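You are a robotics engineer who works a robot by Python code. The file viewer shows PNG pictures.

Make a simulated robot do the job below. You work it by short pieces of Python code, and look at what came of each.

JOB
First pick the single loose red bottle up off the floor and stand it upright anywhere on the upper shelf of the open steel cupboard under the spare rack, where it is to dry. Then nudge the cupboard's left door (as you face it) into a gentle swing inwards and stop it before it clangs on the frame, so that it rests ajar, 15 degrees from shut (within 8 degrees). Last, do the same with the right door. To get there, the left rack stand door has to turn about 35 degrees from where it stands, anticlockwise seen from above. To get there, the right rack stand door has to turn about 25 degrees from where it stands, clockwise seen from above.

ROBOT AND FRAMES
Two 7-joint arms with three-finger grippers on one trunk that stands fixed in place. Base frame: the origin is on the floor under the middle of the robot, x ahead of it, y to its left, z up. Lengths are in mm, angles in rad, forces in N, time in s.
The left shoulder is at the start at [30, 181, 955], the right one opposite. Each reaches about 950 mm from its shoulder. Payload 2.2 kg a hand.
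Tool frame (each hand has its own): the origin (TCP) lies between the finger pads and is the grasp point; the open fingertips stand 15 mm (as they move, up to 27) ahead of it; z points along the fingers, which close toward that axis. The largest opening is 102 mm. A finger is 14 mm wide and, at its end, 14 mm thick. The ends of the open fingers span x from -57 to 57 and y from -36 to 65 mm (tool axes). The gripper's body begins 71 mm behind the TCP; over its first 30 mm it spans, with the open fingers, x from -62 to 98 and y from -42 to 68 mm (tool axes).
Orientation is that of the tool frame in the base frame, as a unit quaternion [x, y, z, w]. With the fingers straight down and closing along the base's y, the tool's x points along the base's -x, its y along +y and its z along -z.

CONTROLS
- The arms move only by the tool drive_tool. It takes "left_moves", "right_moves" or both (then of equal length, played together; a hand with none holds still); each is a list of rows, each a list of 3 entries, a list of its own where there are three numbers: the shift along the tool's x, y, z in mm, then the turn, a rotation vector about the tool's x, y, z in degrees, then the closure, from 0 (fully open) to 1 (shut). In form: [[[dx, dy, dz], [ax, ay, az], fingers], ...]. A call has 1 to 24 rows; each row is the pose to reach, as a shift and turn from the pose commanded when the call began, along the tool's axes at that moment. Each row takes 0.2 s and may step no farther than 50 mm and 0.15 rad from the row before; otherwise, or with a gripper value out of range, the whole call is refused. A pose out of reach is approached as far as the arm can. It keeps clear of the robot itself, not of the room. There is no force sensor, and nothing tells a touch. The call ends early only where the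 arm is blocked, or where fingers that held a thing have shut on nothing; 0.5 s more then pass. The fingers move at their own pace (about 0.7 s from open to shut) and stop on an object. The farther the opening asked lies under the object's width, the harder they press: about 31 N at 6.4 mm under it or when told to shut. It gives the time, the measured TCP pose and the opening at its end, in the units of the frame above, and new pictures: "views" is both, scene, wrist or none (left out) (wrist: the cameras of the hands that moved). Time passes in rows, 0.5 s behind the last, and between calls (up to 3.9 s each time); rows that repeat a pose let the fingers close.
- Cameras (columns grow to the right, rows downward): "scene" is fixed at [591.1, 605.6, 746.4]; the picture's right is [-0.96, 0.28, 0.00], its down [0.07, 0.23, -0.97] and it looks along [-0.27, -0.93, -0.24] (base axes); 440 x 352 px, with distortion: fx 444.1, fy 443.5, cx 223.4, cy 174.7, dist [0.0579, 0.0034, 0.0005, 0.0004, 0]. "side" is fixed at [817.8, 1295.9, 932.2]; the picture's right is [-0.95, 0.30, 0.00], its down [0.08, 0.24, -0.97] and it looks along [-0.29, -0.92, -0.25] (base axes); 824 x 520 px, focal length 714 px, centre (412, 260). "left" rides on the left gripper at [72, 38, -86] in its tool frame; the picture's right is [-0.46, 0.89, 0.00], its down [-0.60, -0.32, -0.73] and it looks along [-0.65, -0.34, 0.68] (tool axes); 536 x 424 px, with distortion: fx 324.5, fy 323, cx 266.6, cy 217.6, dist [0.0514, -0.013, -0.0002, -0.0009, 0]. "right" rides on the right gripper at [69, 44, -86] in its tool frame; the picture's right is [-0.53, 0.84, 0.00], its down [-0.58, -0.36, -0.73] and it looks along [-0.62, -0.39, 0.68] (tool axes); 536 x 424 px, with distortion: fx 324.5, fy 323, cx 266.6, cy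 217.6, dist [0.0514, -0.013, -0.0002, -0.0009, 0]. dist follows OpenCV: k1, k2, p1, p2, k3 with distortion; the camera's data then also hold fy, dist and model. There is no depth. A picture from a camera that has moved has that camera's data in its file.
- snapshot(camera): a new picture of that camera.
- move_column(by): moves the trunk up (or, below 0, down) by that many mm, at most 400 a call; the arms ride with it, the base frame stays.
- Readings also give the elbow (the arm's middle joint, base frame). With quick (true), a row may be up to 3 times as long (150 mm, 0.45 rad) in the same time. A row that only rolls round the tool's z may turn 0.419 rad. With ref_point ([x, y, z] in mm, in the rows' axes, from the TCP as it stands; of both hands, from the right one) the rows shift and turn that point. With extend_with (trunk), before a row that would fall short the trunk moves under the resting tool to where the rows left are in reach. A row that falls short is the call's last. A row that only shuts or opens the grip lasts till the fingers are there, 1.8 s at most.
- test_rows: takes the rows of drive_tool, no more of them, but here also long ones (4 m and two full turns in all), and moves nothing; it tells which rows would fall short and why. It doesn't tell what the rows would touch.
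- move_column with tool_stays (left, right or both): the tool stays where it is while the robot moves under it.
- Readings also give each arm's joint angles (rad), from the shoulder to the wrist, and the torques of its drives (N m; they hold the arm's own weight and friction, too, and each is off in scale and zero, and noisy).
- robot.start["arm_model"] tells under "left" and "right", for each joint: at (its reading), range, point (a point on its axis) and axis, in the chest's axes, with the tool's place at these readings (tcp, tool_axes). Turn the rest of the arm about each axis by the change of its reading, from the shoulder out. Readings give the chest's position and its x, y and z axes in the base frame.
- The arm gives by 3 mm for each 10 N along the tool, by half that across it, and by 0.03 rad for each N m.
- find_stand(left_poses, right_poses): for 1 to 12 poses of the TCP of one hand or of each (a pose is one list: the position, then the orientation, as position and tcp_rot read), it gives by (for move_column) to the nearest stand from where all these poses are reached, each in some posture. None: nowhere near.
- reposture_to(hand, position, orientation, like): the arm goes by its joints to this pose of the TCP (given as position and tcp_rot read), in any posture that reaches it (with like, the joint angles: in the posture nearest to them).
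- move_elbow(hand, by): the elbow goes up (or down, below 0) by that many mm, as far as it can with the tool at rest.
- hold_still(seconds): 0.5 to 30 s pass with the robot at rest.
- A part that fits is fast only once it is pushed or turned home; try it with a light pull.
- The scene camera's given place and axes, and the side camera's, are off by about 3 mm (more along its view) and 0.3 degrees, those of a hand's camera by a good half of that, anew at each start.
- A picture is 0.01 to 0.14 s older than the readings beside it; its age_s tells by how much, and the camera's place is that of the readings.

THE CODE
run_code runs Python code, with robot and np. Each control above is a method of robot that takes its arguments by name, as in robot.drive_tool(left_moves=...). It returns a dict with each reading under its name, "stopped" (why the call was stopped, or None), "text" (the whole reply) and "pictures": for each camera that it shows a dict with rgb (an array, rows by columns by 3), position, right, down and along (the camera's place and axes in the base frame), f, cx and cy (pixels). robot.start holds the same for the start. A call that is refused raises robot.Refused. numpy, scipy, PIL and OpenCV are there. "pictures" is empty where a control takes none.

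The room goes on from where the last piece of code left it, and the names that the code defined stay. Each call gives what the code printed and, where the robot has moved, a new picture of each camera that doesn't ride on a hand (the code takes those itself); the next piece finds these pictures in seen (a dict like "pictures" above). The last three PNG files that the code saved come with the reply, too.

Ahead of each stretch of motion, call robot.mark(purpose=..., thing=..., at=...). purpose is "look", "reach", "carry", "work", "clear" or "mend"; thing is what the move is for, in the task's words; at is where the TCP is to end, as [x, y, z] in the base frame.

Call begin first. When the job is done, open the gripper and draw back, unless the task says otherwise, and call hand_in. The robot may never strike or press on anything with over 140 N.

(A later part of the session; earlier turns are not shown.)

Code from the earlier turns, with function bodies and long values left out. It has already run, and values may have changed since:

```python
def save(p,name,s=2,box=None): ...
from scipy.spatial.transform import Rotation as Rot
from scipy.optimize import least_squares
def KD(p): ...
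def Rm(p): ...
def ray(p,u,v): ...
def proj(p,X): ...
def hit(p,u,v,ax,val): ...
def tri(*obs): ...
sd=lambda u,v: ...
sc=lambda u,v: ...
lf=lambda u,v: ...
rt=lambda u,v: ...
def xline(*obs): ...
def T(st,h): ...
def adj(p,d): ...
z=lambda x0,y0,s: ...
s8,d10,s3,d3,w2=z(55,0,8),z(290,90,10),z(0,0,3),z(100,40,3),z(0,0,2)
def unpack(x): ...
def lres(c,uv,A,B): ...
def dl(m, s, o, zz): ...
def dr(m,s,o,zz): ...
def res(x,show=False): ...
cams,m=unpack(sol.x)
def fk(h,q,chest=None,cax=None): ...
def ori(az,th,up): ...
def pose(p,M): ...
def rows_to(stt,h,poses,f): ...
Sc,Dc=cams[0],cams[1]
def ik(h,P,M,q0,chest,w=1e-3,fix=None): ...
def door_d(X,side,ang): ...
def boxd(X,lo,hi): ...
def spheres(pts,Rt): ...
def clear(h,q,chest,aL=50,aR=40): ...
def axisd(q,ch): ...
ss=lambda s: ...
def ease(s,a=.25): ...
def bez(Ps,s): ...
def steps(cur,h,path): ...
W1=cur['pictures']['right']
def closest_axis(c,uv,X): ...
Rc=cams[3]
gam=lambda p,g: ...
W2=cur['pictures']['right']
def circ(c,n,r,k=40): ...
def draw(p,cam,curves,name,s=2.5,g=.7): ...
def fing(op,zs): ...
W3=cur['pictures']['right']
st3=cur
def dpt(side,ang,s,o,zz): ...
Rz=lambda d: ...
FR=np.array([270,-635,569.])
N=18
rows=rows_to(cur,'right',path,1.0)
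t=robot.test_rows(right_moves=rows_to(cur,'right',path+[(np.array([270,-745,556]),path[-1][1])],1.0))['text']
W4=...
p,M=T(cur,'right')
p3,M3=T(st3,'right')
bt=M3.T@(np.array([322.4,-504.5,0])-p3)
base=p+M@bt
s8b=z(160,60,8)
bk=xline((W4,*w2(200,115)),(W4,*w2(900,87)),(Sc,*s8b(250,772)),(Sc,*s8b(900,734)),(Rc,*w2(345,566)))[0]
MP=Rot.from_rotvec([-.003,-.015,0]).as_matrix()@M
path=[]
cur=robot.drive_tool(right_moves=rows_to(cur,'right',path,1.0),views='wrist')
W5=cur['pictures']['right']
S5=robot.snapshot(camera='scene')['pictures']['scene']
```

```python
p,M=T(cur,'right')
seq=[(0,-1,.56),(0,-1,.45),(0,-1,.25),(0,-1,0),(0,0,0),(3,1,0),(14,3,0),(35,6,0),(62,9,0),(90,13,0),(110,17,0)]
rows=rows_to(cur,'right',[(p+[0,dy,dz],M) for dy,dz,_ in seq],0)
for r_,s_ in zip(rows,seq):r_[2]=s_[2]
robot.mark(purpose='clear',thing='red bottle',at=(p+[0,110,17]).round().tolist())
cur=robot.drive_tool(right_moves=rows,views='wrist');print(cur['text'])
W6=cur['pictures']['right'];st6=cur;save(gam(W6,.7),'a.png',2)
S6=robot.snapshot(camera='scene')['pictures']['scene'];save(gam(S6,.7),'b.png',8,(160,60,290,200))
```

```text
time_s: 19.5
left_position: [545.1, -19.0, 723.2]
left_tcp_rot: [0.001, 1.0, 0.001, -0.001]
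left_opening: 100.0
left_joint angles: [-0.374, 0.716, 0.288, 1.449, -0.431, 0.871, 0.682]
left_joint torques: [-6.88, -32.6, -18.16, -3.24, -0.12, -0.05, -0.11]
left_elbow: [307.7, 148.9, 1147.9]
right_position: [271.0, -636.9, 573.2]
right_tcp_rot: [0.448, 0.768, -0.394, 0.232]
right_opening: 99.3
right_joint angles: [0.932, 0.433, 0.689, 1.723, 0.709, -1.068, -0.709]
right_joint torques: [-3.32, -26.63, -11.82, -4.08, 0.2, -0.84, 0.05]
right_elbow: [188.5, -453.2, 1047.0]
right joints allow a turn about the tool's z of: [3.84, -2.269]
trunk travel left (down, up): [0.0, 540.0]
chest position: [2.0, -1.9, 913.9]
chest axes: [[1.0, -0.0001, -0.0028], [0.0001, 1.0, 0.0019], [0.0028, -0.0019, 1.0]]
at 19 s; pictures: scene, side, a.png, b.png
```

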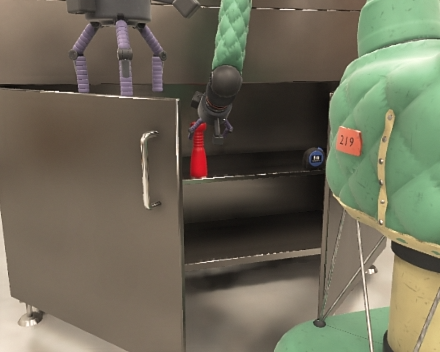

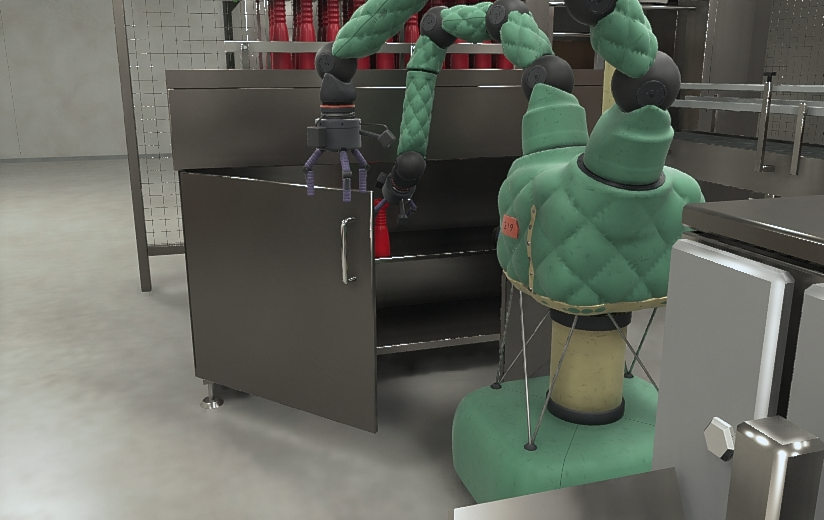

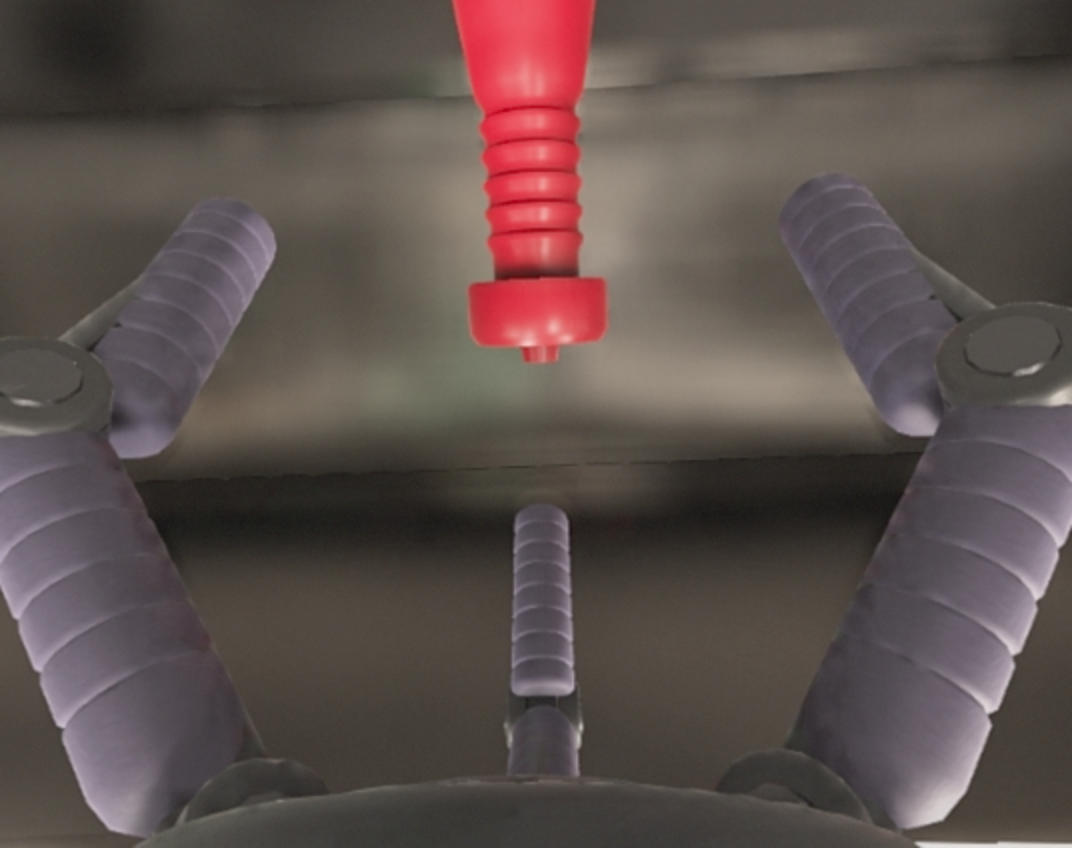

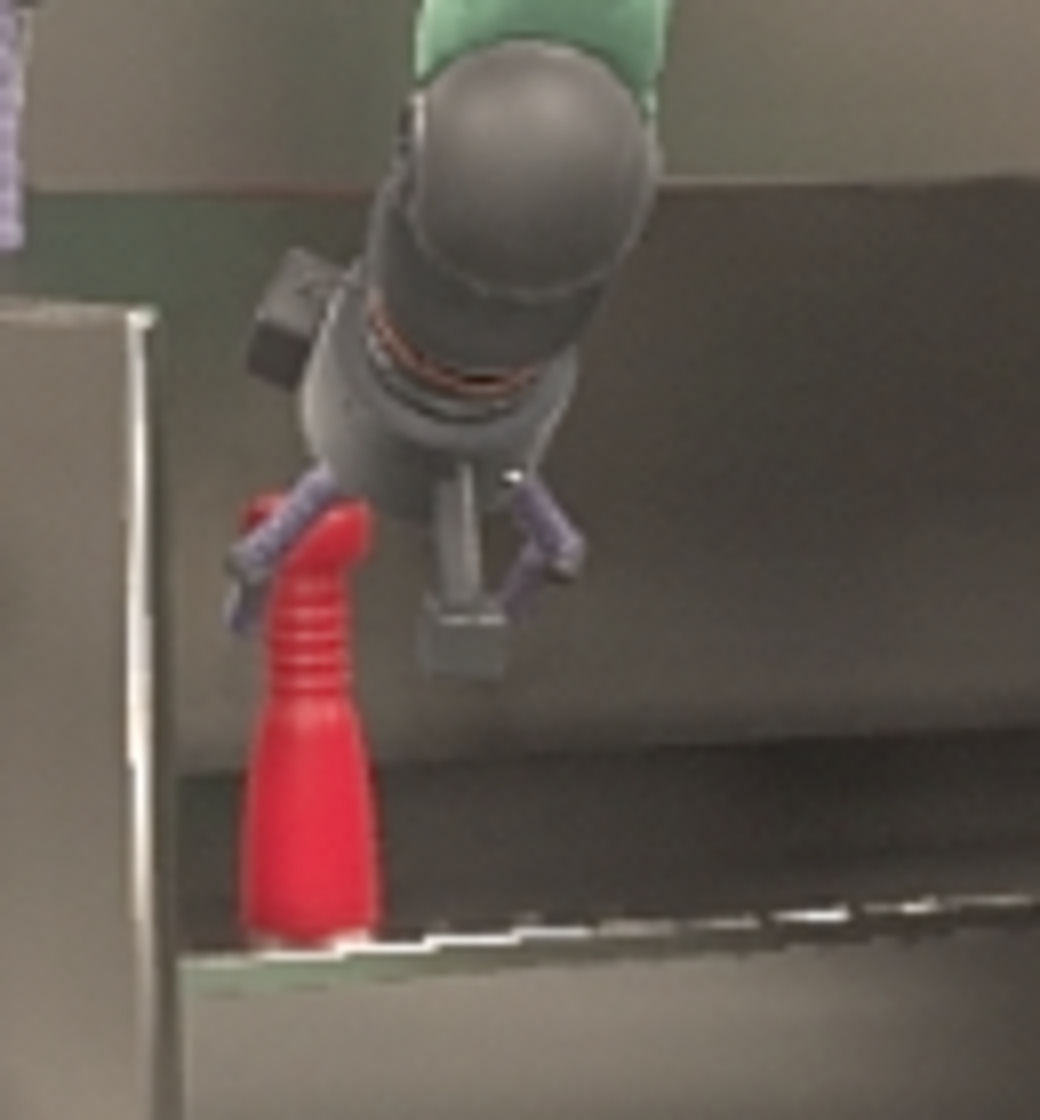

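```python
def fclear(P,M,aL,aR):
    X=np.array([P+M@[r*np.cos(a),r*np.sin(a),zz] for a in np.radians([90,210,330]) for r,zz in [(58,10),(58,-10),(63,-35)]])
    return np.array([(d-8).min() for d in [door_d(X,'L',aL),door_d(X,'R',aR),boxd(X,[-415,-1200,690],[850,-657,1300])]])
SL=530
def Lpose(a,o,zz):return dpt('L',a,SL,o,zz),ori(-30-a,0,210)
p,M=T(cur,'right');ch=np.array(cur['chest position']);q0=np.array(cur['right_joint angles'])
P1,M1=Lpose(50,-22,735)
q1,e=ik('right',P1,M1,np.array([.2,.2,.65,1.5,-.5,.7,1.2]),ch,fix=.65);print(P1,np.round(q1,2).tolist(),e)
off=p-fk('right',q0,ch)[0][-1];N=22;path=[];q=q0.copy()
for i in range(1,N+1):
    s=ease(i/N,.17);P=bez([p,p+[10,110,30],P1+[-120,-130,35],P1],s)
    qq=q0+(q1-q0)*s;qq[4]=q0[4]*(1-ss(s/.52))+q1[4]*ss((s-.62)/.38)
    def f(x):
        qq[[0,1,3]]=x[:3];qq[6]=x[3];pts,Rt=fk('right',qq,ch)
        return np.r_[pts[-1]+off*(1-s)-P,100*Rot.from_matrix(Rt.T@ori(-90+10*s,54*(1-s),210)).as_rotvec()[2]]
    x=least_squares(f,q[[0,1,3,6]]).x;f(x);q=qq.copy();Rt=fk('right',q,ch)[1]
    path.append((P,Rt));print(np.round(q,2).tolist(),P,np.round(Rt[:,2],2).tolist(),clear('right',q,ch),fclear(P,Rt,50,40))
print(steps(cur,'right',path))
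print(robot.test_rows(right_moves=rows_to(cur,'right',path+[Lpose(50,-22,670),Lpose(15,-22,670)],0))['text'])
```

```text
[ 475.4 -276.5  735. ] [0.16, 0.12, 0.65, 1.58, -0.49, 0.8, 1.06] 0.0013294319575103432
[0.93, 0.42, 0.69, 1.73, 0.71, -1.05, -0.72] [ 271.2 -634.5  573.9] [0.01, -0.81, -0.59] [231.2 190.4  68.5 222.3] [314.6 311.4  38.6]
[0.93, 0.4, 0.69, 1.76, 0.7, -1.01, -0.72] [ 272.  -627.2  576.2] [0.02, -0.78, -0.62] [232.9 190.4  70.4 229.1] [309.2 306.4  38.4]
[0.93, 0.35, 0.69, 1.8, 0.68, -0.95, -0.71] [ 273.8 -615.   580.8] [0.06, -0.74, -0.67] [237.7 190.4  74.2 240.8] [300.1 298.5  38.8]
[0.93, 0.28, 0.68, 1.86, 0.62, -0.85, -0.68] [ 277.1 -598.   588.7] [0.12, -0.69, -0.72] [247.1 190.4  80.9 257.6] [287.3 288.4  41.7]
[0.94, 0.21, 0.68, 1.92, 0.53, -0.75, -0.63] [ 281.7 -579.4  599. ] [0.19, -0.62, -0.76] [259.1 188.4  89.9 276.2] [273.3 278.3  48.1]
[0.95, 0.14, 0.68, 1.97, 0.42, -0.65, -0.56] [ 287.4 -560.7  610.6] [0.26, -0.55, -0.8] [250.4 189.1 100.5 295.1] [259.  268.9  57.7]
[0.96, 0.07, 0.68, 2.01, 0.31, -0.54, -0.47] [ 294.3 -541.7  623.4] [0.32, -0.47, -0.82] [240.7 190.4 112.5 314.3] [244.3 260.1  67.8]
[0.95, 0.01, 0.68, 2.04, 0.2, -0.44, -0.37] [ 302.1 -522.6  636.9] [0.36, -0.39, -0.84] [229.6 190.4 125.  333.7] [228.9 251.7  78.5]
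[0.93, -0.05, 0.67, 2.06, 0.11, -0.34, -0.26] [ 311.  -503.3  650.8] [0.4, -0.32, -0.86] [217.  188.4 137.9 353.5] [212.5 243.7  92.5]
[0.9, -0.1, 0.67, 2.06, 0.04, -0.24, -0.16] [ 321.  -483.8  664.7] [0.41, -0.25, -0.88] [204.3 190.  151.2 373.6] [192.7 236.6 109.1]
[0.85, -0.14, 0.67, 2.06, 0.0, -0.14, -0.07] [ 331.9 -464.2  678.5] [0.42, -0.18, -0.89] [192.  190.4 165.2 393.7] [171.7 231.6 127.5]
[0.8, -0.17, 0.67, 2.05, 0.0, -0.03, -0.01] [ 343.9 -444.3  691.6] [0.41, -0.12, -0.9] [180.8 190.4 179.5 413.5] [150.4 229.5 147.1]
[0.74, -0.19, 0.67, 2.03, 0.0, 0.07, 0.05] [ 356.8 -424.3  703.9] [0.4, -0.05, -0.92] [171.3 190.4 193.9 432.6] [129.9 231.3 164.8]
[0.68, -0.2, 0.66, 2.0, -0.02, 0.17, 0.14] [ 370.7 -404.1  714.8] [0.38, 0.01, -0.93] [163.4 190.4 203.2 450.7] [110.4 236.8 182.5]
[0.61, -0.19, 0.66, 1.95, -0.08, 0.27, 0.28] [ 385.5 -383.8  724.2] [0.34, 0.06, -0.94] [155.8 190.4 211.5 468.5] [ 91.9 246.2 201. ]
[0.53, -0.16, 0.66, 1.9, -0.18, 0.37, 0.46] [ 401.2 -363.2  731.7] [0.28, 0.09, -0.95] [147.7 190.4 224.8 486.2] [ 74.5 259.1 220.5]
[0.43, -0.12, 0.66, 1.84, -0.28, 0.48, 0.65] [ 417.8 -342.5  736.9] [0.22, 0.1, -0.97] [133.4 190.4 243.5 504. ] [ 58.9 275.  241.1]
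[0.34, -0.06, 0.65, 1.77, -0.38, 0.58, 0.82] [ 435.3 -321.6  739.5] [0.15, 0.08, -0.99] [117.7 190.4 257.  521.6] [ 47.7 293.2 262.7]
[0.25, 0.01, 0.65, 1.7, -0.45, 0.67, 0.96] [ 452.3 -302.1  739.4] [0.08, 0.04, -1.0] [104.7 190.4 272.2 536.9] [ 42.6 310.8 283.4]
[0.2, 0.07, 0.65, 1.64, -0.49, 0.74, 1.03] [ 465.  -287.9  737.6] [0.04, 0.02, -1.0] [ 97.1 190.4 279.3 546.9] [ 42.4 323.1 298.5]
[0.17, 0.11, 0.65, 1.6, -0.49, 0.78, 1.05] [ 472.8 -279.3  735.7] [0.01, 0.0, -1.0] [ 93.3 190.4 283.9 552.2] [ 45.2 330.9 307.5]
[0.16, 0.12, 0.65, 1.58, -0.49, 0.8, 1.06] [ 475.4 -276.5  735. ] [0.0, -0.0, -1.0] [ 92.2 190.4 285.5 553.9] [ 46.6 333.6 310.5]
[27.382, 0.108]
every row is in reach
at 19 s; pictures: scene, side
```

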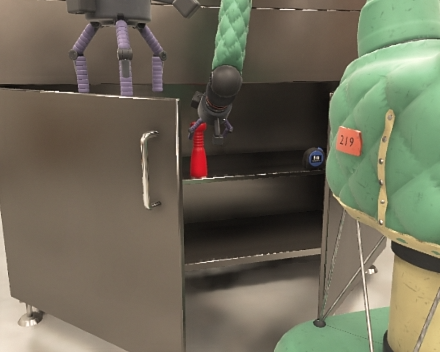

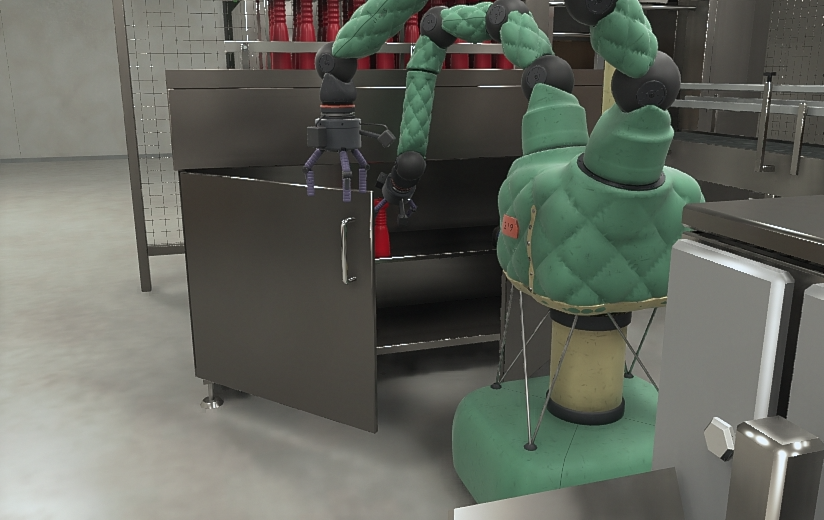

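```python
robot.mark(purpose='reach',thing="cupboard's left door",at=Lpose(50,-22,668)[0].round().tolist())
cur=robot.drive_tool(right_moves=rows_to(cur,'right',path,0),views='wrist');print(cur['text'])
W7=cur['pictures']['right'];st7=cur
def outline(side,a,o):
    c=[dpt(side,a,s,o,zz) for s,zz in [(0,m['zt']),(m['W'],m['zt']),(m['W'],m['zb']),(0,m['zb']),(0,m['zt'])]]
    return np.vstack([np.linspace(a_,b_,60) for a_,b_ in zip(c,c[1:])])
def vis(cam,X):
    c=(X-cam['position'])@Rm(cam).T;ok=(c[:,2]>10)&(np.hypot(c[:,0],c[:,1])<1.2*c[:,2])
    return [X[i:i+2] for i in range(len(X)-1) if ok[i] and ok[i+1]]
draw(W7,W7,vis(W7,outline('L',50,0))+vis(W7,outline('L',50,-12)),'a.png',2)
```

```text
time_s: 24.3
left_position: [545.1, -18.8, 723.3]
left_tcp_rot: [0.0, 1.0, 0.001, -0.001]
left_opening: 100.0
left_joint angles: [-0.374, 0.716, 0.288, 1.449, -0.433, 0.869, 0.684]
left_joint torques: [-7.09, -32.13, -17.93, -3.04, -0.03, -0.04, -0.13]
left_elbow: [310.5, 149.9, 1149.3]
right_position: [473.2, -275.4, 735.1]
right_tcp_rot: [0.422, 0.907, 0.002, -0.003]
right_opening: 99.3
right_joint angles: [0.161, 0.187, 0.497, 1.7, -0.504, 0.766, 1.08]
right_joint torques: [-5.72, -22.65, -13.9, -7.94, 0.35, 0.09, 0.01]
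right_elbow: [208.6, -309.4, 1189.6]
right joints allow a turn about the tool's z of: [1.92, -4.014]
trunk travel left (down, up): [0.0, 540.0]
chest position: [3.3, -0.5, 914.2]
chest axes: [[1.0, 0.0, -0.0033], [0.0, 1.0, 0.001], [0.0033, -0.001, 1.0]]
at 24 s; pictures: scene, side, a.png
```

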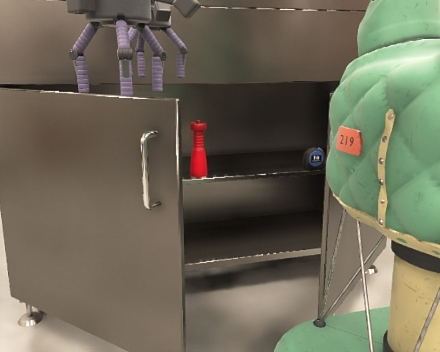

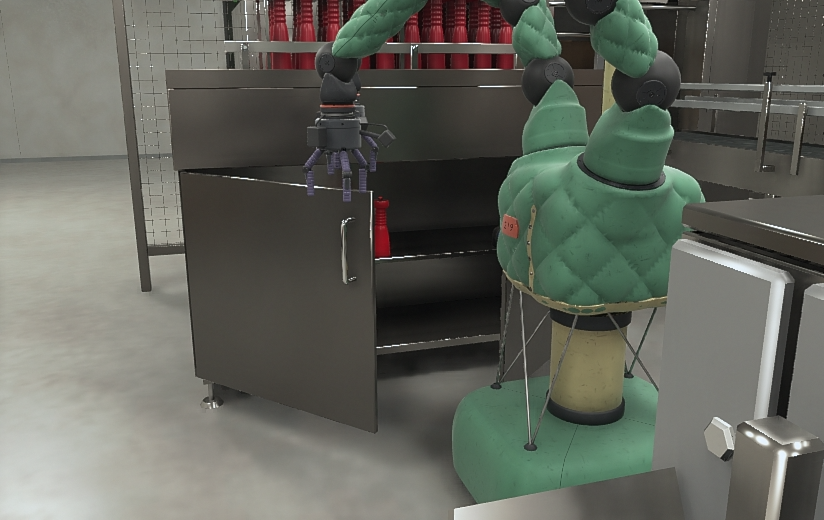

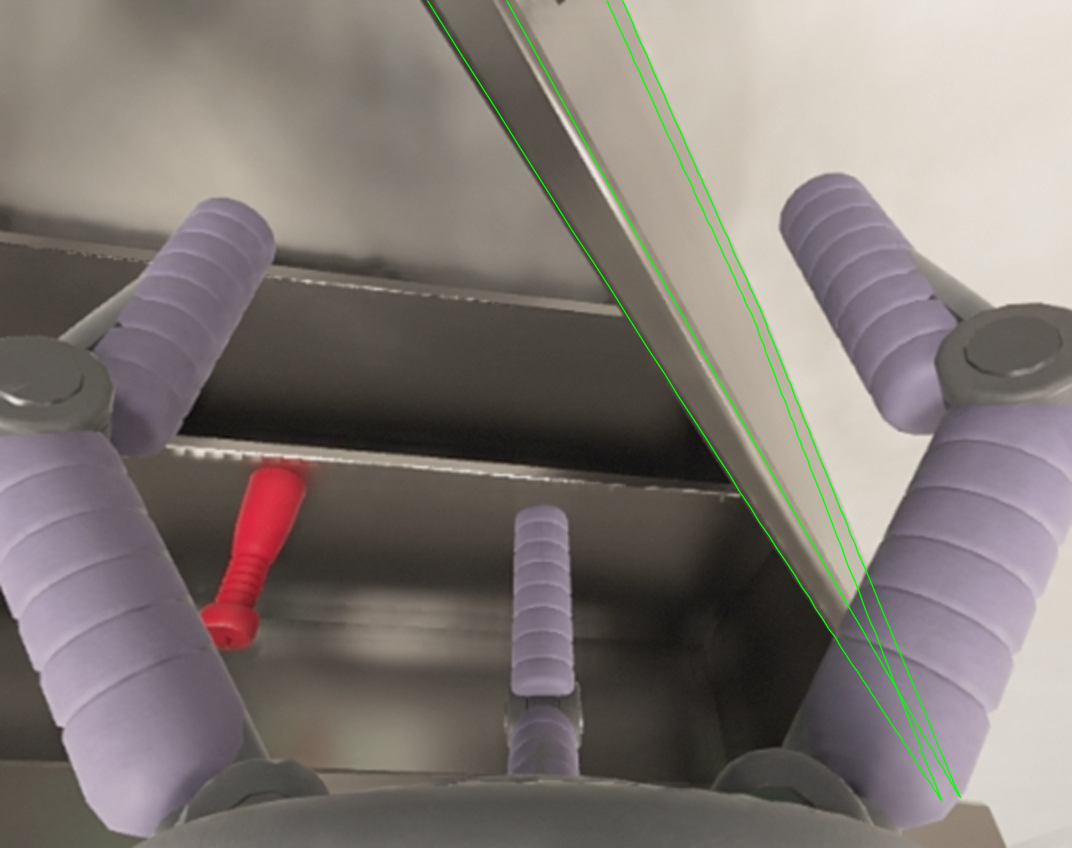

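```python
p,M=T(cur,'right');P2,M2=Lpose(50,-23,671)
rows=rows_to(cur,'right',[(p+(P2-p)*s,M2) for s in [.15,.5,.85,1]],0.2)
for r_,f_ in zip(rows,[.05,.1,.15,.2]):r_[2]=f_
cur=robot.drive_tool(right_moves=rows);print(cur['stopped'],cur['right_position'],P2,cur['right_opening'])
if cur['stopped'] is None and np.linalg.norm(np.array(cur['right_position'])-P2)<6:
    N=19;path=[Lpose(50-36*ease(i/N,.3),-23,671) for i in range(1,N+1)]
    robot.mark(purpose='work',thing="cupboard's left door",at=path[-1][0].round().tolist())
    cur=robot.drive_tool(right_moves=rows_to(cur,'right',path,0.2),views='wrist');print(cur['text'])
    W8=cur['pictures']['right'];st8=cur
    draw(W8,W8,vis(W8,outline('L',15,0))+vis(W8,outline('L',15,-12)),'a.png',2)
```

```text
None [477.6, -276.8, 671.6] [ 474.6 -277.1  671. ] 79.0
time_s: 29.7
left_position: [545.1, -18.8, 723.3]
left_tcp_rot: [0.001, 1.0, 0.001, -0.001]
left_opening: 100.0
left_joint angles: [-0.372, 0.716, 0.288, 1.449, -0.433, 0.869, 0.682]
left_joint torques: [-7.51, -31.69, -17.88, -3.22, -0.17, -0.02, -0.04]
left_elbow: [312.3, 149.6, 1150.4]
right_position: [312.6, -561.8, 670.5]
right_tcp_rot: [0.122, 0.992, 0.002, -0.002]
right_opening: 79.0
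right_joint angles: [0.911, 0.234, 0.326, 1.742, -0.386, 0.593, -0.37]
right_joint torques: [-2.8, -26.91, -13.91, -7.36, 0.31, 0.14, 0.04]
right_elbow: [136.4, -421.7, 1170.3]
right joints allow a turn about the tool's z of: [3.316, -2.618]
trunk travel left (down, up): [0.0, 540.0]
chest position: [2.1, -1.4, 915.6]
chest axes: [[1.0, 0.0, -0.0028], [0.0, 1.0, 0.0019], [0.0028, -0.0019, 1.0]]
at 30 s; pictures: scene, side, a.png
```

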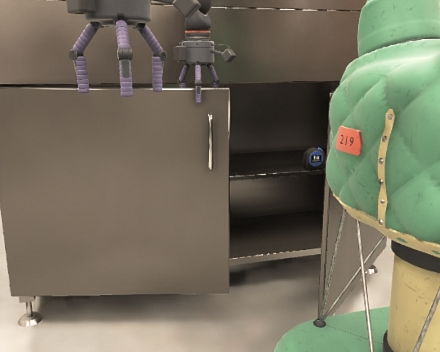

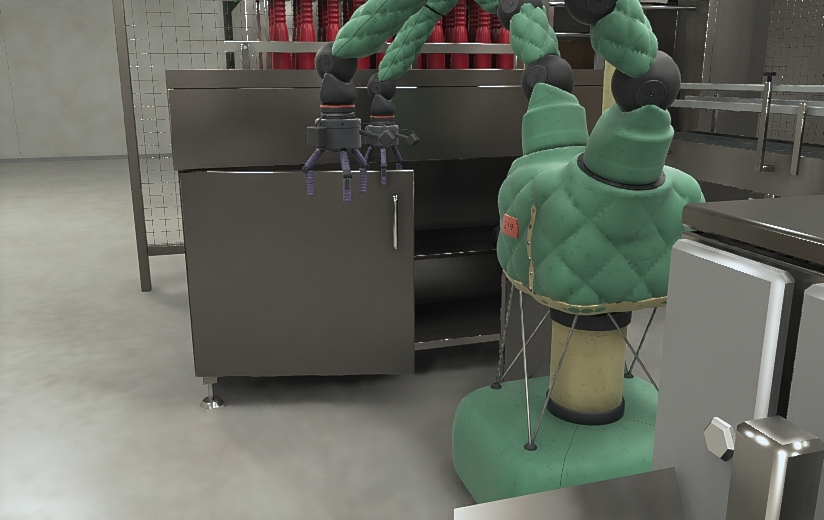

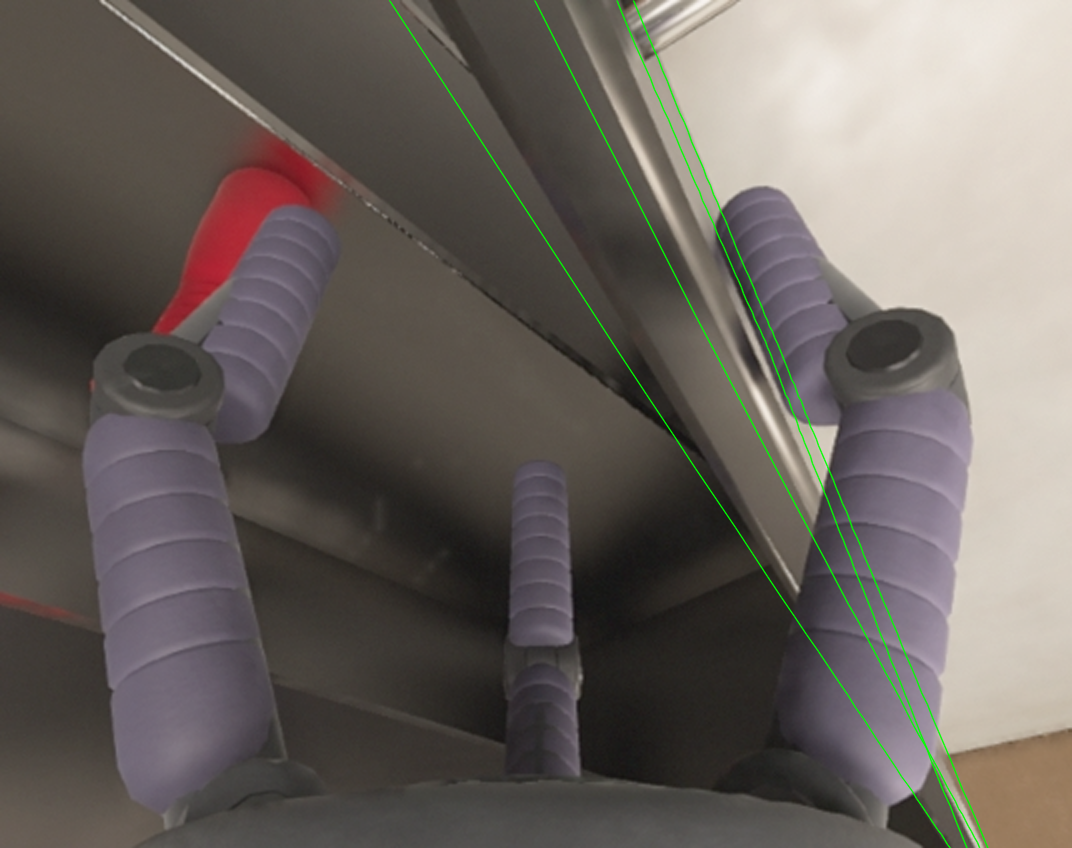

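```python
for uv in [(430,0),(560,215),(700,450),(795,595)]:
    X=hit(W8,*w2(*uv),2,683);print(X,np.degrees(np.arctan2(X[1]-m['yh'],m['xh']-X[0])+np.arcsin(12/np.hypot(X[1]-m['yh'],m['xh']-X[0]))))
p,M=T(cur,'right');ch=np.array(cur['chest position']);q0=np.array(cur['right_joint angles'])
SR=420
def Rpose(a,o,zz):return dpt('R',a,SR,o,zz),ori(a-90,0,210)
P1,M1=Rpose(39.8,6,735)
Pa=p+[2,7,50]
path=[(p+[1,4,7],M),(p+[1.5,6,26],M),(Pa,M)];N=15
for i in range(1,N+1):
    s=(ease(.2+.8*i/N,.25)-ease(.2,.25))/(1-ease(.2,.25))
    path.append((bez([Pa,Pa+[-15,12,50],P1+[130,-70,10],P1],s),ori(-44-6.2*s,0,210)))
q=q0.copy()
ext=[Rpose(39.8,6,671),Rpose(30,6,671),Rpose(20,6,671),Rpose(12.5,6,671),Rpose(12.5,6,760)]
for P,Q in path+ext:
    q,e=ik('right',P,Q,q,ch,fix=.6);print(np.round(q,2).tolist(),round(e,1),P,clear('right',q,ch,15.5,40),fclear(P,Q,15.5,40),fk('right',q,ch)[0][3])
print(steps(cur,'right',path))
print(robot.test_rows(right_moves=rows_to(cur,'right',path+ext,.2))['text'])
```

```text
[ 261.  -523.9  683. ] 15.335110787595546
[ 285.6 -530.7  683. ] 15.337061825900834
[ 333.3 -544.4  683. ] 15.273560807080614
[ 388.2 -558.6  683. ] 15.360365631967317
[0.9, 0.09, 0.6, 1.56, -0.36, 0.65, -0.39] 0.0 [ 313.6 -557.8  677.5] [ 36.7 192.1  50.2 347.7] [ 17.8 319.3  47.3] [ 132.  -407.8 1160.6]
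[0.89, 0.05, 0.6, 1.56, -0.35, 0.69, -0.4] 0.0 [ 314.1 -555.8  696.5] [ 54.9 192.1  52.2 366.2] [ 19.9 319.1  49.3] [ 125.6 -399.5 1170.6]
[0.87, 0.0, 0.6, 1.56, -0.33, 0.74, -0.41] 0.0 [ 314.6 -554.8  720.5] [ 78.5 192.1  53.2 389.1] [ 31.4 319.9  50.3] [ 117.4 -389.7 1181.6]
[0.87, -0.04, 0.6, 1.59, -0.33, 0.74, -0.4] 0.0 [ 307.8 -551.2  730.2] [ 87.9 192.1  57.8 399.5] [ 39.3 313.8  53.7] [ 109.5 -382.8 1189.4]
[0.89, -0.09, 0.6, 1.64, -0.33, 0.74, -0.41] 0.0 [ 292.9 -545.   738.4] [ 95.8 192.1  63.9 409.3] [ 47.  300.2  59.5] [  97.9 -374.2 1198.6]
[0.92, -0.14, 0.6, 1.71, -0.32, 0.72, -0.43] 0.0 [ 271.  -536.8  744.2] [101.5 192.1  72.2 417.6] [ 53.  280.3  67.3] [  83.7 -363.3 1208.8]
[0.96, -0.21, 0.6, 1.79, -0.31, 0.69, -0.46] 0.0 [ 243.4 -526.7  748. ] [105.1 192.1  82.3 424.8] [ 57.1 255.3  77. ] [  67.9 -350.  1219.1]
[1.01, -0.28, 0.6, 1.88, -0.3, 0.66, -0.52] 0.0 [ 211. -515.  750.] [109.  192.1  94.  431. ] [ 57.6 226.7  88.4] [  51.9 -334.  1229.1]
[1.09, -0.35, 0.6, 1.98, -0.28, 0.62, -0.6] 0.0 [ 175.  -501.8  750.4] [119.8 185.1 107.1 436.7] [ 57.9 195.2 101.2] [  37.5 -315.5 1238.3]
[1.19, -0.42, 0.6, 2.07, -0.23, 0.58, -0.71] 0.0 [ 136.5 -487.5  749.6] [138.7 162.9 121.5 442.1] [ 74.7 161.2 115.1] [  26.8 -295.  1246.1]
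[1.31, -0.49, 0.6, 2.15, -0.17, 0.55, -0.87] 0.0 [  96.4 -472.2  747.9] [164.6 143.8 136.8 447.3] [105.9 126.  130. ] [  21.8 -274.4 1252.5]
[1.46, -0.54, 0.6, 2.22, -0.08, 0.51, -1.08] 0.0 [  55.8 -456.2  745.4] [193.8 130.7 152.8 452.8] [143.4  91.2 145.7] [  24.  -256.7 1257. ]
[1.63, -0.57, 0.6, 2.28, 0.04, 0.48, -1.34] 0.0 [  15.9 -439.7  742.6] [223.5 118.8 169.3 458.6] [183.   59.5 161.9] [  32.5 -245.7 1259.3]
[1.8, -0.58, 0.6, 2.31, 0.17, 0.47, -1.61] 0.0 [ -20.5 -423.7  739.7] [253.8 102.6 185.3 464.7] [220.5  39.2 177.5] [  42.8 -244.2 1259.3]
[1.94, -0.57, 0.6, 2.33, 0.28, 0.47, -1.82] 0.0 [ -47.5 -411.   737.5] [277.8  95.3 198.  469.8] [249.   35.5 189.9] [  49.6 -249.  1258. ]
[2.03, -0.56, 0.6, 2.34, 0.34, 0.47, -1.97] 0.0 [ -65.6 -402.   736.1] [294.7  93.1 207.  473.7] [268.4  38.3 198.7] [  52.5 -254.8 1256.6]
[2.08, -0.55, 0.6, 2.34, 0.38, 0.47, -2.05] 0.0 [ -75.9 -396.7  735.3] [304.5  92.3 212.4 476.1] [279.6  42.9 204. ] [  53.4 -258.8 1255.7]
[2.1, -0.54, 0.6, 2.34, 0.39, 0.47, -2.07] 0.0 [ -79.2 -394.9  735. ] [307.7  92.1 214.1 477. ] [283.2  44.9 205.7] [  53.6 -260.2 1255.3]
[2.05, -0.29, 0.6, 2.35, 0.77, 0.23, -2.43] 0.0 [ -79.2 -394.9  671. ] [284.5  28.2 214.1 426.5] [277.1  25.4 205.7] [  10.4 -333.2 1229.8]
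[1.82, -0.27, 0.6, 2.23, 0.34, 0.25, -1.61] 0.0 [ -37.3 -453.1  671. ] [226.2  45.4 155.9 391.1] [234.6   7.7 141.3] [  17.2 -343.4 1225. ]
[1.68, -0.19, 0.6, 2.03, 0.11, 0.35, -1.07] 0.0 [  -5.4 -519.1  671. ] [189.1  64.1  89.9 357.6] [199.   70.9  70.7] [  21.2 -367.3 1211.3]
[1.62, -0.11, 0.6, 1.86, 0.04, 0.44, -0.82] 0.0 [  10.7 -571.6  671. ] [186.8  99.8  37.4 336.9] [172.2 115.5  15.9] [  24.1 -389.9 1195.7]
[1.62, -0.33, 0.6, 1.84, 0.03, 0.68, -0.82] 0.0 [  10.7 -571.6  760. ] [235.5 168.8  37.4 421.8] [186.3 134.   15.9] [  27.6 -325.7 1233.9]
[43.678, 0.009]
every row is in reach
at 30 s; pictures: scene, side
```

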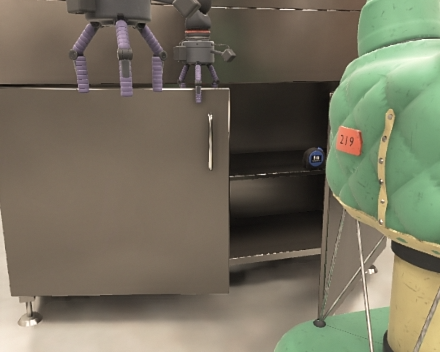

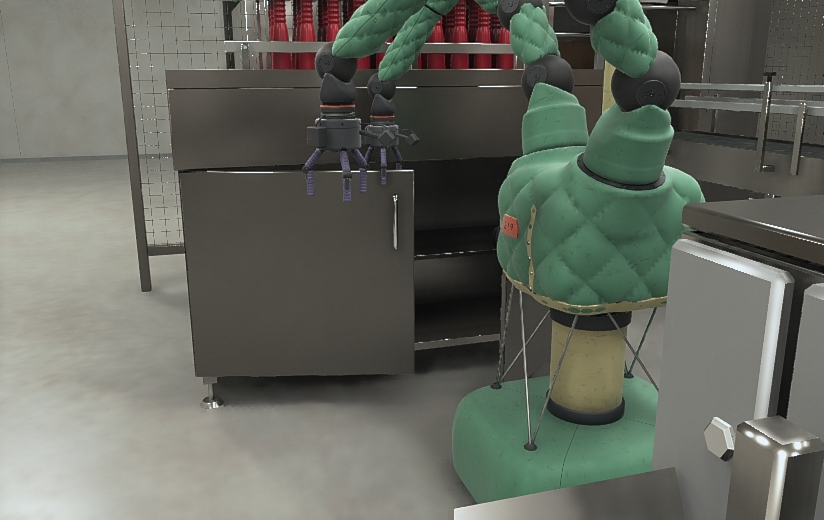

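```python
SR=460
def Rpose(a,o,zz):
    tl=np.radians(8)*np.clip((a-13)/27,0,1)
    return dpt('R',a,SR,o,zz),Rot.from_rotvec(tl*np.array([np.cos(np.radians(28)),np.sin(np.radians(28)),0])).as_matrix()@ori(a-90,0,210)
def slerp(A,B_,s):return A@Rot.from_rotvec(s*Rot.from_matrix(A.T@B_).as_rotvec()).as_matrix()
P1,M1=Rpose(39.8,0,730)
path=[(p+[1,4,7],M),(p+[1.5,6,26],M),(Pa,M)];N=14
for i in range(1,N+1):
    s=(ease(.2+.8*i/N,.3)-ease(.2,.3))/(1-ease(.2,.3))
    path.append((bez([Pa,Pa+[-15,12,50],P1+[120,-80,20],P1],s),slerp(M,M1,s)))
ext=[Rpose(39.8,6,671),Rpose(30,6,671),Rpose(20,6,671),Rpose(12.8,6,671),Rpose(12.8,6,760)]
q=q0.copy();qs=[]
for P,Q in path+ext:
    q,e=ik('right',P,Q,q,ch,fix=.6);qs.append(q);print(np.round(q,2).tolist(),round(e,1),P,clear('right',q,ch,15.5,40),fclear(P,Q,15.5,40))
t=robot.test_rows(right_moves=rows_to(cur,'right',path+ext,.2))['text'];sp=steps(cur,'right',path);print(sp,t)
if t.startswith('every') and sp[0]<49.5 and np.array(qs)[:,5].min()>.2:
    robot.mark(purpose='reach',thing="cupboard's right door",at=ext[0][0].round().tolist())
    cur=robot.drive_tool(right_moves=rows_to(cur,'right',path,.2),views='wrist');print(cur['text'])
    W9=cur['pictures']['right'];st9=cur
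    draw(W9,W9,vis(W9,outline('R',39.8,0))+vis(W9,outline('R',39.8,-12))+vis(W9,outline('L',15.3,0)),'a.png',2)
```

```text
[0.9, 0.09, 0.6, 1.56, -0.36, 0.65, -0.39] 0.0 [ 313.6 -557.8  677.5] [ 36.7 192.1  50.2 347.7] [ 17.8 319.3  47.3]
[0.89, 0.05, 0.6, 1.56, -0.35, 0.69, -0.4] 0.0 [ 314.1 -555.8  696.5] [ 54.9 192.1  52.2 366.2] [ 19.9 319.1  49.3]
[0.87, 0.0, 0.6, 1.56, -0.33, 0.74, -0.41] 0.0 [ 314.6 -554.8  720.5] [ 78.5 192.1  53.2 389.1] [ 31.4 319.9  50.3]
[0.87, -0.03, 0.6, 1.58, -0.32, 0.76, -0.41] 0.0 [ 308.6 -551.3  729.8] [ 87.6 192.1  54.9 398.8] [ 39.7 314.3  53.2]
[0.89, -0.07, 0.6, 1.62, -0.31, 0.77, -0.42] 0.0 [ 293.9 -544.1  738.9] [ 96.3 192.1  59.8 409.4] [ 49.  300.3  59.6]
[0.91, -0.13, 0.6, 1.69, -0.3, 0.77, -0.44] 0.0 [ 270.7 -533.5  745.6] [102.7 192.1  68.  419. ] [ 52.6 278.   69.5]
[0.95, -0.2, 0.6, 1.78, -0.29, 0.75, -0.48] 0.0 [ 241.  -520.1  749.7] [106.6 192.1  79.  427.3] [ 53.  249.6  82. ]
[1.01, -0.28, 0.6, 1.87, -0.28, 0.73, -0.53] 0.0 [ 206.2 -504.4  751.5] [110.9 192.1  92.3 434.7] [ 51.5 216.6  97. ]
[1.09, -0.35, 0.6, 1.98, -0.26, 0.7, -0.6] 0.0 [ 167.7 -486.8  751.4] [123.  184.7 107.5 441.4] [ 53.6 180.5 113.9]
[1.18, -0.43, 0.6, 2.08, -0.23, 0.66, -0.7] 0.0 [ 126.9 -467.5  749.6] [143.9 162.1 124.3 447.8] [ 78.9 142.  132.4]
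[1.31, -0.49, 0.6, 2.17, -0.19, 0.63, -0.84] 0.0 [  85.1 -447.   746.4] [171.9 144.3 142.4 454.2] [117.  103.1 152.2]
[1.46, -0.54, 0.6, 2.25, -0.15, 0.59, -1.01] 0.0 [  44.  -425.8  742.3] [200.6 126.7 161.1 460.9] [159.   66.8 172.7]
[1.6, -0.57, 0.6, 2.31, -0.1, 0.56, -1.18] 0.0 [  10.  -407.2  738.1] [226.9 106.2 177.7 466.9] [195.2  41.9 190.7]
[1.72, -0.57, 0.6, 2.34, -0.05, 0.53, -1.32] 0.0 [ -15.1 -392.6  734.6] [248.1  94.6 190.7 471.9] [222.7  35.  204.9]
[1.8, -0.57, 0.6, 2.36, -0.02, 0.51, -1.43] 0.0 [ -31.9 -382.2  732.1] [263.2  89.  199.9 475.6] [241.5  34.9 214.9]
[1.85, -0.57, 0.6, 2.37, 0.0, 0.5, -1.49] 0.0 [ -41.5 -376.   730.5] [272.1  86.7 205.4 477.8] [252.5  38.5 221. ]
[1.87, -0.57, 0.6, 2.38, 0.01, 0.5, -1.51] 0.0 [ -44.6 -373.9  730. ] [275.   86.2 207.2 478.6] [255.9  40.1 223. ]
[1.86, -0.32, 0.6, 2.39, 0.01, 0.23, -1.51] 0.0 [ -48.5 -369.3  671. ] [257.7  27.2 211.8 435.9] [251.2  23.6 227.6]
[1.66, -0.28, 0.6, 2.25, -0.06, 0.3, -1.07] 0.0 [  -2.7 -433.1  671. ] [193.9  54.3 158.1 398.6] [199.8  13.9 158.8]
[1.55, -0.2, 0.6, 2.06, -0.07, 0.37, -0.79] 0.0 [  32.2 -505.4  671. ] [153.   75.6  96.3 362.6] [165.7  84.9  83.3]
[1.52, -0.13, 0.6, 1.9, -0.05, 0.42, -0.65] 0.0 [  49.2 -560.6  671. ] [150.9 112.7  48.4 340.8] [133.9 131.7  27. ]
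[1.51, -0.35, 0.6, 1.88, -0.03, 0.66, -0.66] 0.0 [  49.2 -560.6  760. ] [206.1 177.3  48.4 424.9] [150.3 148.7  27. ]
[46.639, 0.015] every row is in reach
time_s: 33.6
left_position: [544.8, -18.8, 723.9]
left_tcp_rot: [0.001, 1.0, 0.001, -0.001]
left_opening: 100.0
left_joint angles: [-0.374, 0.717, 0.286, 1.445, -0.431, 0.873, 0.682]
left_joint torques: [-6.85, -31.22, -17.89, -2.92, -0.28, -0.05, 0.0]
left_elbow: [311.7, 149.2, 1149.0]
right_position: [-44.5, -374.7, 730.0]
right_tcp_rot: [0.175, 0.982, 0.05, -0.041]
right_opening: 79.0
right_joint angles: [1.887, -0.597, 0.62, 2.368, 0.033, 0.506, -1.548]
right_joint torques: [0.5, -9.43, -9.68, -6.1, 0.19, 0.13, 0.09]
right_elbow: [52.0, -239.2, 1257.8]
right joints allow a turn about the tool's z of: [4.538, -1.396]
trunk travel left (down, up): [0.0, 540.0]
chest position: [2.6, -2.0, 914.0]
chest axes: [[1.0, 0.0, -0.0019], [0.0, 1.0, 0.001], [0.0019, -0.001, 1.0]]
at 34 s; pictures: scene, side, a.png
```

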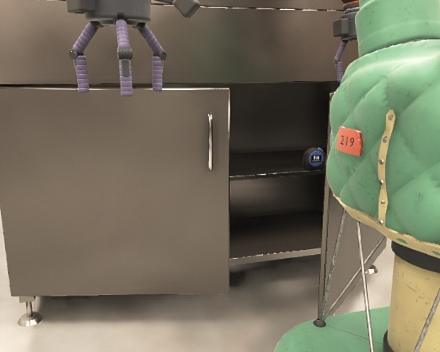

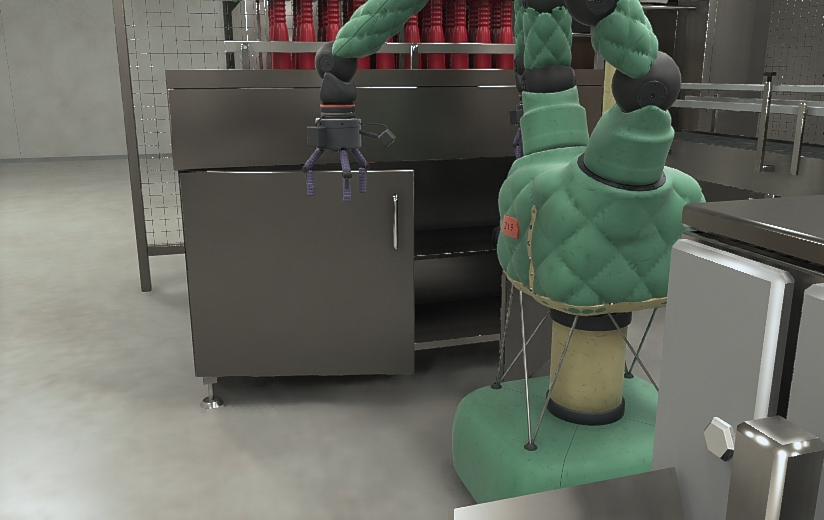

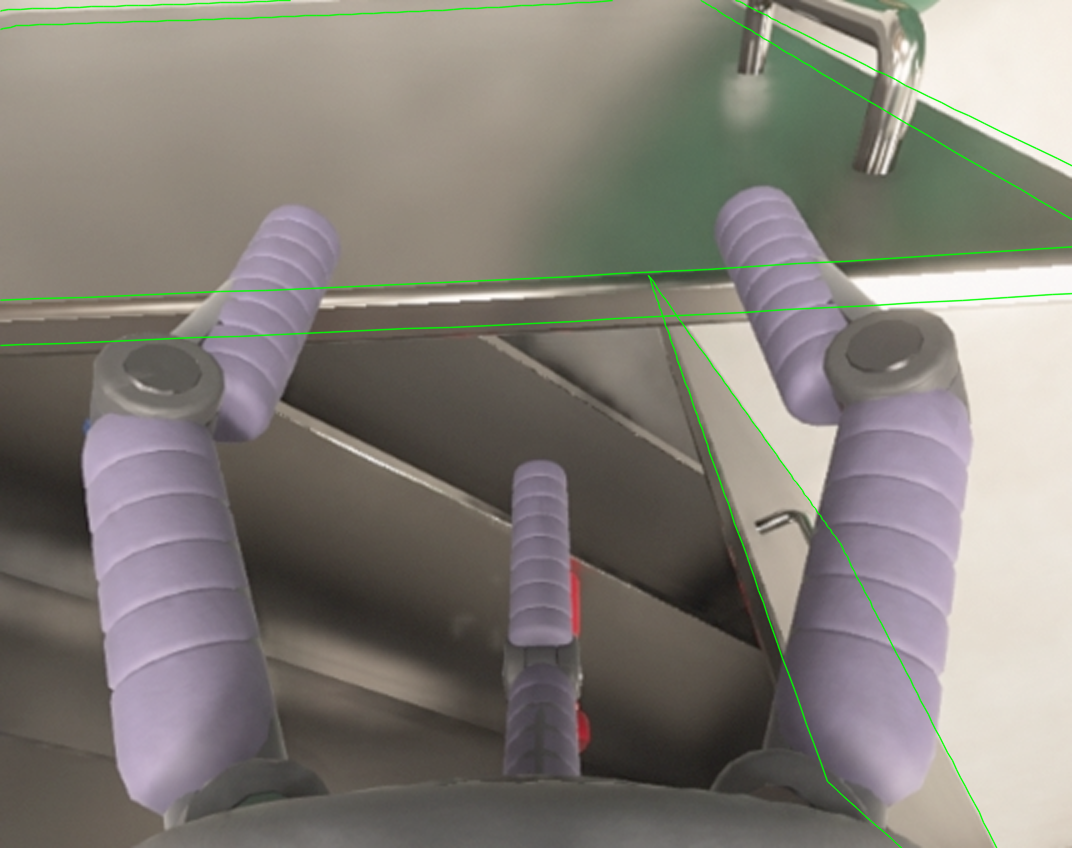

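```python
p,M=T(cur,'right');P2,M2=Rpose(39.8,3,671)
cur=robot.drive_tool(right_moves=rows_to(cur,'right',[(p+(P2-p)*s,M2) for s in [.15,.5,.85,1]],0.2));print(cur['stopped'],cur['right_position'],P2,cur['right_joint angles'])
if cur['stopped'] is None and np.linalg.norm(np.array(cur['right_position'])-P2)<6:
    N=15;path=[Rpose(39.8-26.8*ease(i/N,.3),3,671) for i in range(1,N+1)]
    rows=rows_to(cur,'right',path,0.2);t=robot.test_rows(right_moves=rows)['text'];print(t)
    if t.startswith('every'):
        robot.mark(purpose='work',thing="cupboard's right door",at=path[-1][0].round().tolist())
        cur=robot.drive_tool(right_moves=rows,views='wrist');print(cur['text'])
        W10=cur['pictures']['right'];st10=cur
        draw(W10,W10,vis(W10,outline('R',15,0))+vis(W10,outline('R',15,-12)),'a.png',2)
```

```text
None [-49.0, -368.8, 672.0] [ -46.6 -371.6  671. ] [1.869, -0.463, 0.759, 2.302, 0.002, 0.309, -1.504]
every row is in reach
time_s: 38.1
left_position: [544.8, -18.7, 723.4]
left_tcp_rot: [0.001, 1.0, 0.001, -0.001]
left_opening: 100.0
left_joint angles: [-0.372, 0.717, 0.286, 1.447, -0.431, 0.871, 0.681]
left_joint torques: [-7.22, -32.1, -17.89, -2.7, -0.21, -0.04, -0.07]
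left_elbow: [311.7, 149.2, 1149.0]
right_position: [52.1, -564.2, 669.3]
right_tcp_rot: [0.397, 0.918, 0.002, 0.001]
right_opening: 79.0
right_joint angles: [1.517, -0.169, 0.66, 1.855, -0.033, 0.447, -0.674]
right_joint torques: [-0.01, -20.41, -13.32, -6.33, 0.35, 0.13, 0.07]
right_elbow: [33.8, -381.0, 1198.7]
right joints allow a turn about the tool's z of: [3.665, -2.269]
trunk travel left (down, up): [0.0, 540.0]
chest position: [0.9, -2.0, 914.0]
chest axes: [[1.0, 0.0, -0.0021], [0.0, 1.0, 0.0018], [0.0021, -0.0018, 1.0]]
at 38 s; pictures: scene, side, a.png
```

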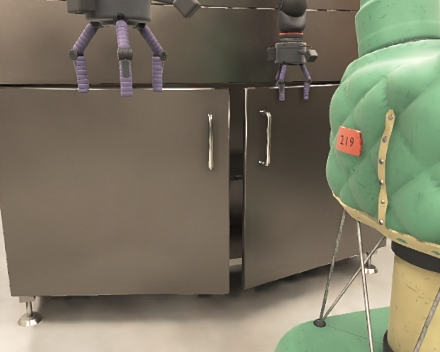

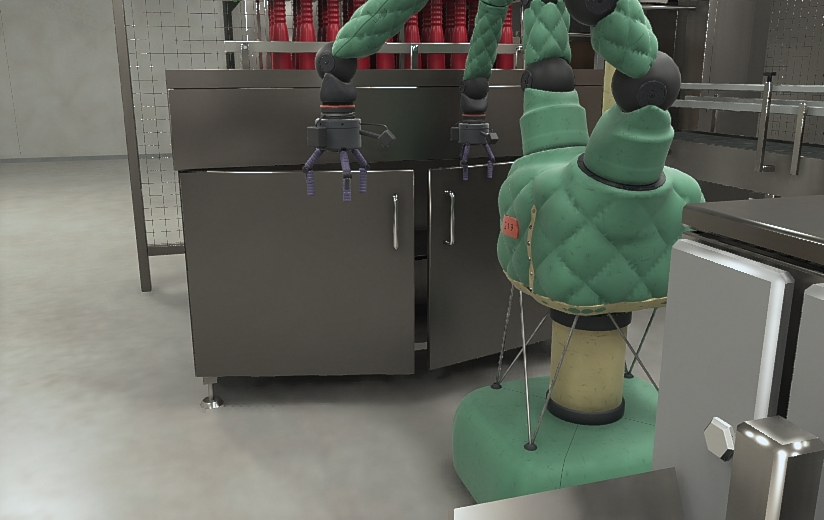

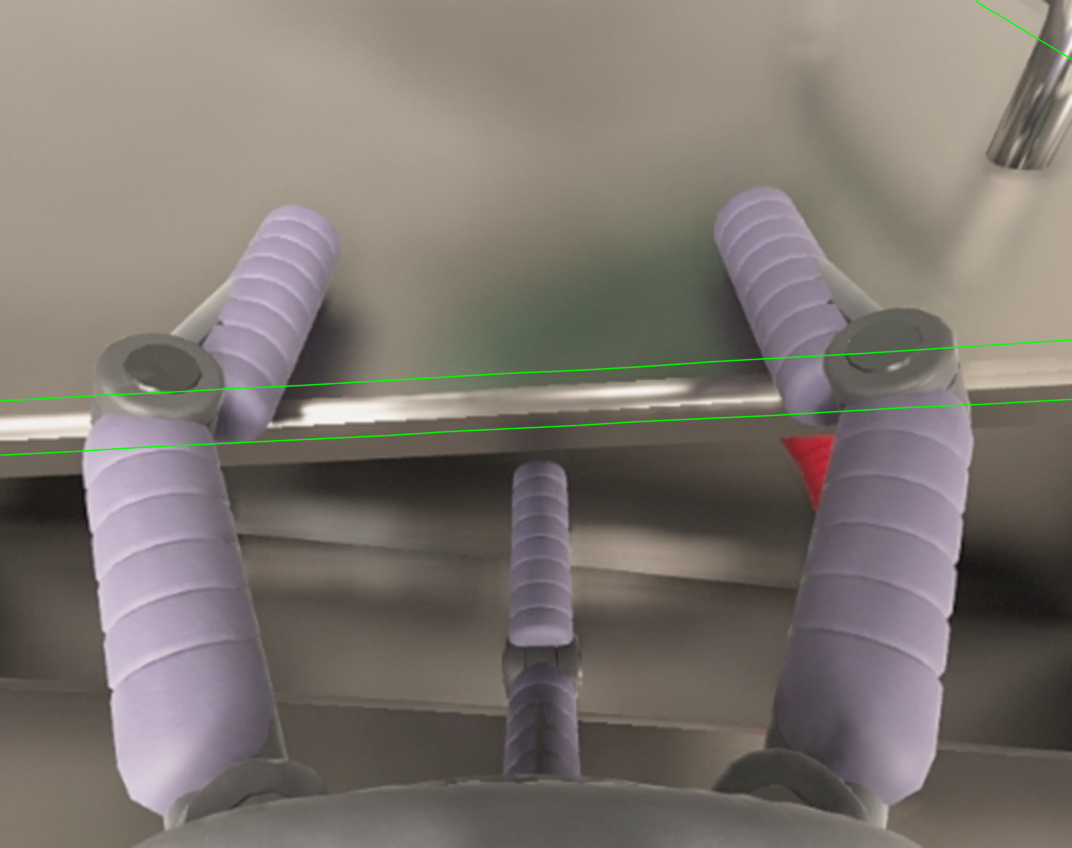

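```python
p,M=T(cur,'right');Pa=p+[-1.5,8,52];PE=np.array([130,-470,790.])
path=[(p+[-1,4,7],M),(p+[-1.5,6,26],M),(Pa,M)];N=7
for i in range(1,N+1):
    s=(ease(.35+.65*i/N,.35)-ease(.35,.35))/(1-ease(.35,.35))
    path.append((bez([Pa,Pa+[5,10,50],PE],s),M))
rows=rows_to(cur,'right',path,0)
for r_,f_ in zip(rows,[.2,.2,.2,.15,.1,.05]):r_[2]=f_
t=robot.test_rows(right_moves=rows)['text'];print(t,steps(cur,'right',path))
if t.startswith('every'):
    robot.mark(purpose='clear',thing="cupboard's right door",at=PE.tolist())
    cur=robot.drive_tool(right_moves=rows,views='wrist');print(cur['text'])
    W11=cur['pictures']['right']
    draw(W11,W11,vis(W11,outline('R',15,0))+vis(W11,outline('L',15,0)),'a.png',2)
    D11=robot.snapshot(camera='side')['pictures']['side']
    draw(D11,Dc,[outline('R',15,0),outline('L',15,0)],'b.png',2)
```

```text
every row is in reach [29.118, 0.0]
time_s: 40.5
left_position: [545.2, -18.4, 722.8]
left_tcp_rot: [0.001, 1.0, 0.001, -0.001]
left_opening: 100.0
left_joint angles: [-0.374, 0.717, 0.286, 1.445, -0.431, 0.873, 0.682]
left_joint torques: [-6.86, -32.43, -17.99, -3.38, -0.12, 0.0, -0.06]
left_elbow: [311.7, 149.2, 1149.0]
right_position: [129.8, -467.9, 789.1]
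right_tcp_rot: [0.398, 0.917, 0.003, 0.0]
right_opening: 100.0
right_joint angles: [1.178, -0.555, 0.548, 2.129, -0.195, 0.705, -0.23]
right_joint torques: [-0.4, -12.23, -11.63, -7.71, 0.36, 0.19, -0.03]
right_elbow: [8.2, -245.1, 1259.9]
right joints allow a turn about the tool's z of: [3.142, -2.793]
trunk travel left (down, up): [0.0, 540.0]
chest position: [0.9, -1.5, 913.9]
chest axes: [[1.0, 0.0, -0.0021], [0.0, 1.0, 0.0012], [0.0021, -0.0012, 1.0]]
at 41 s; pictures: scene, side, a.png, b.png
```

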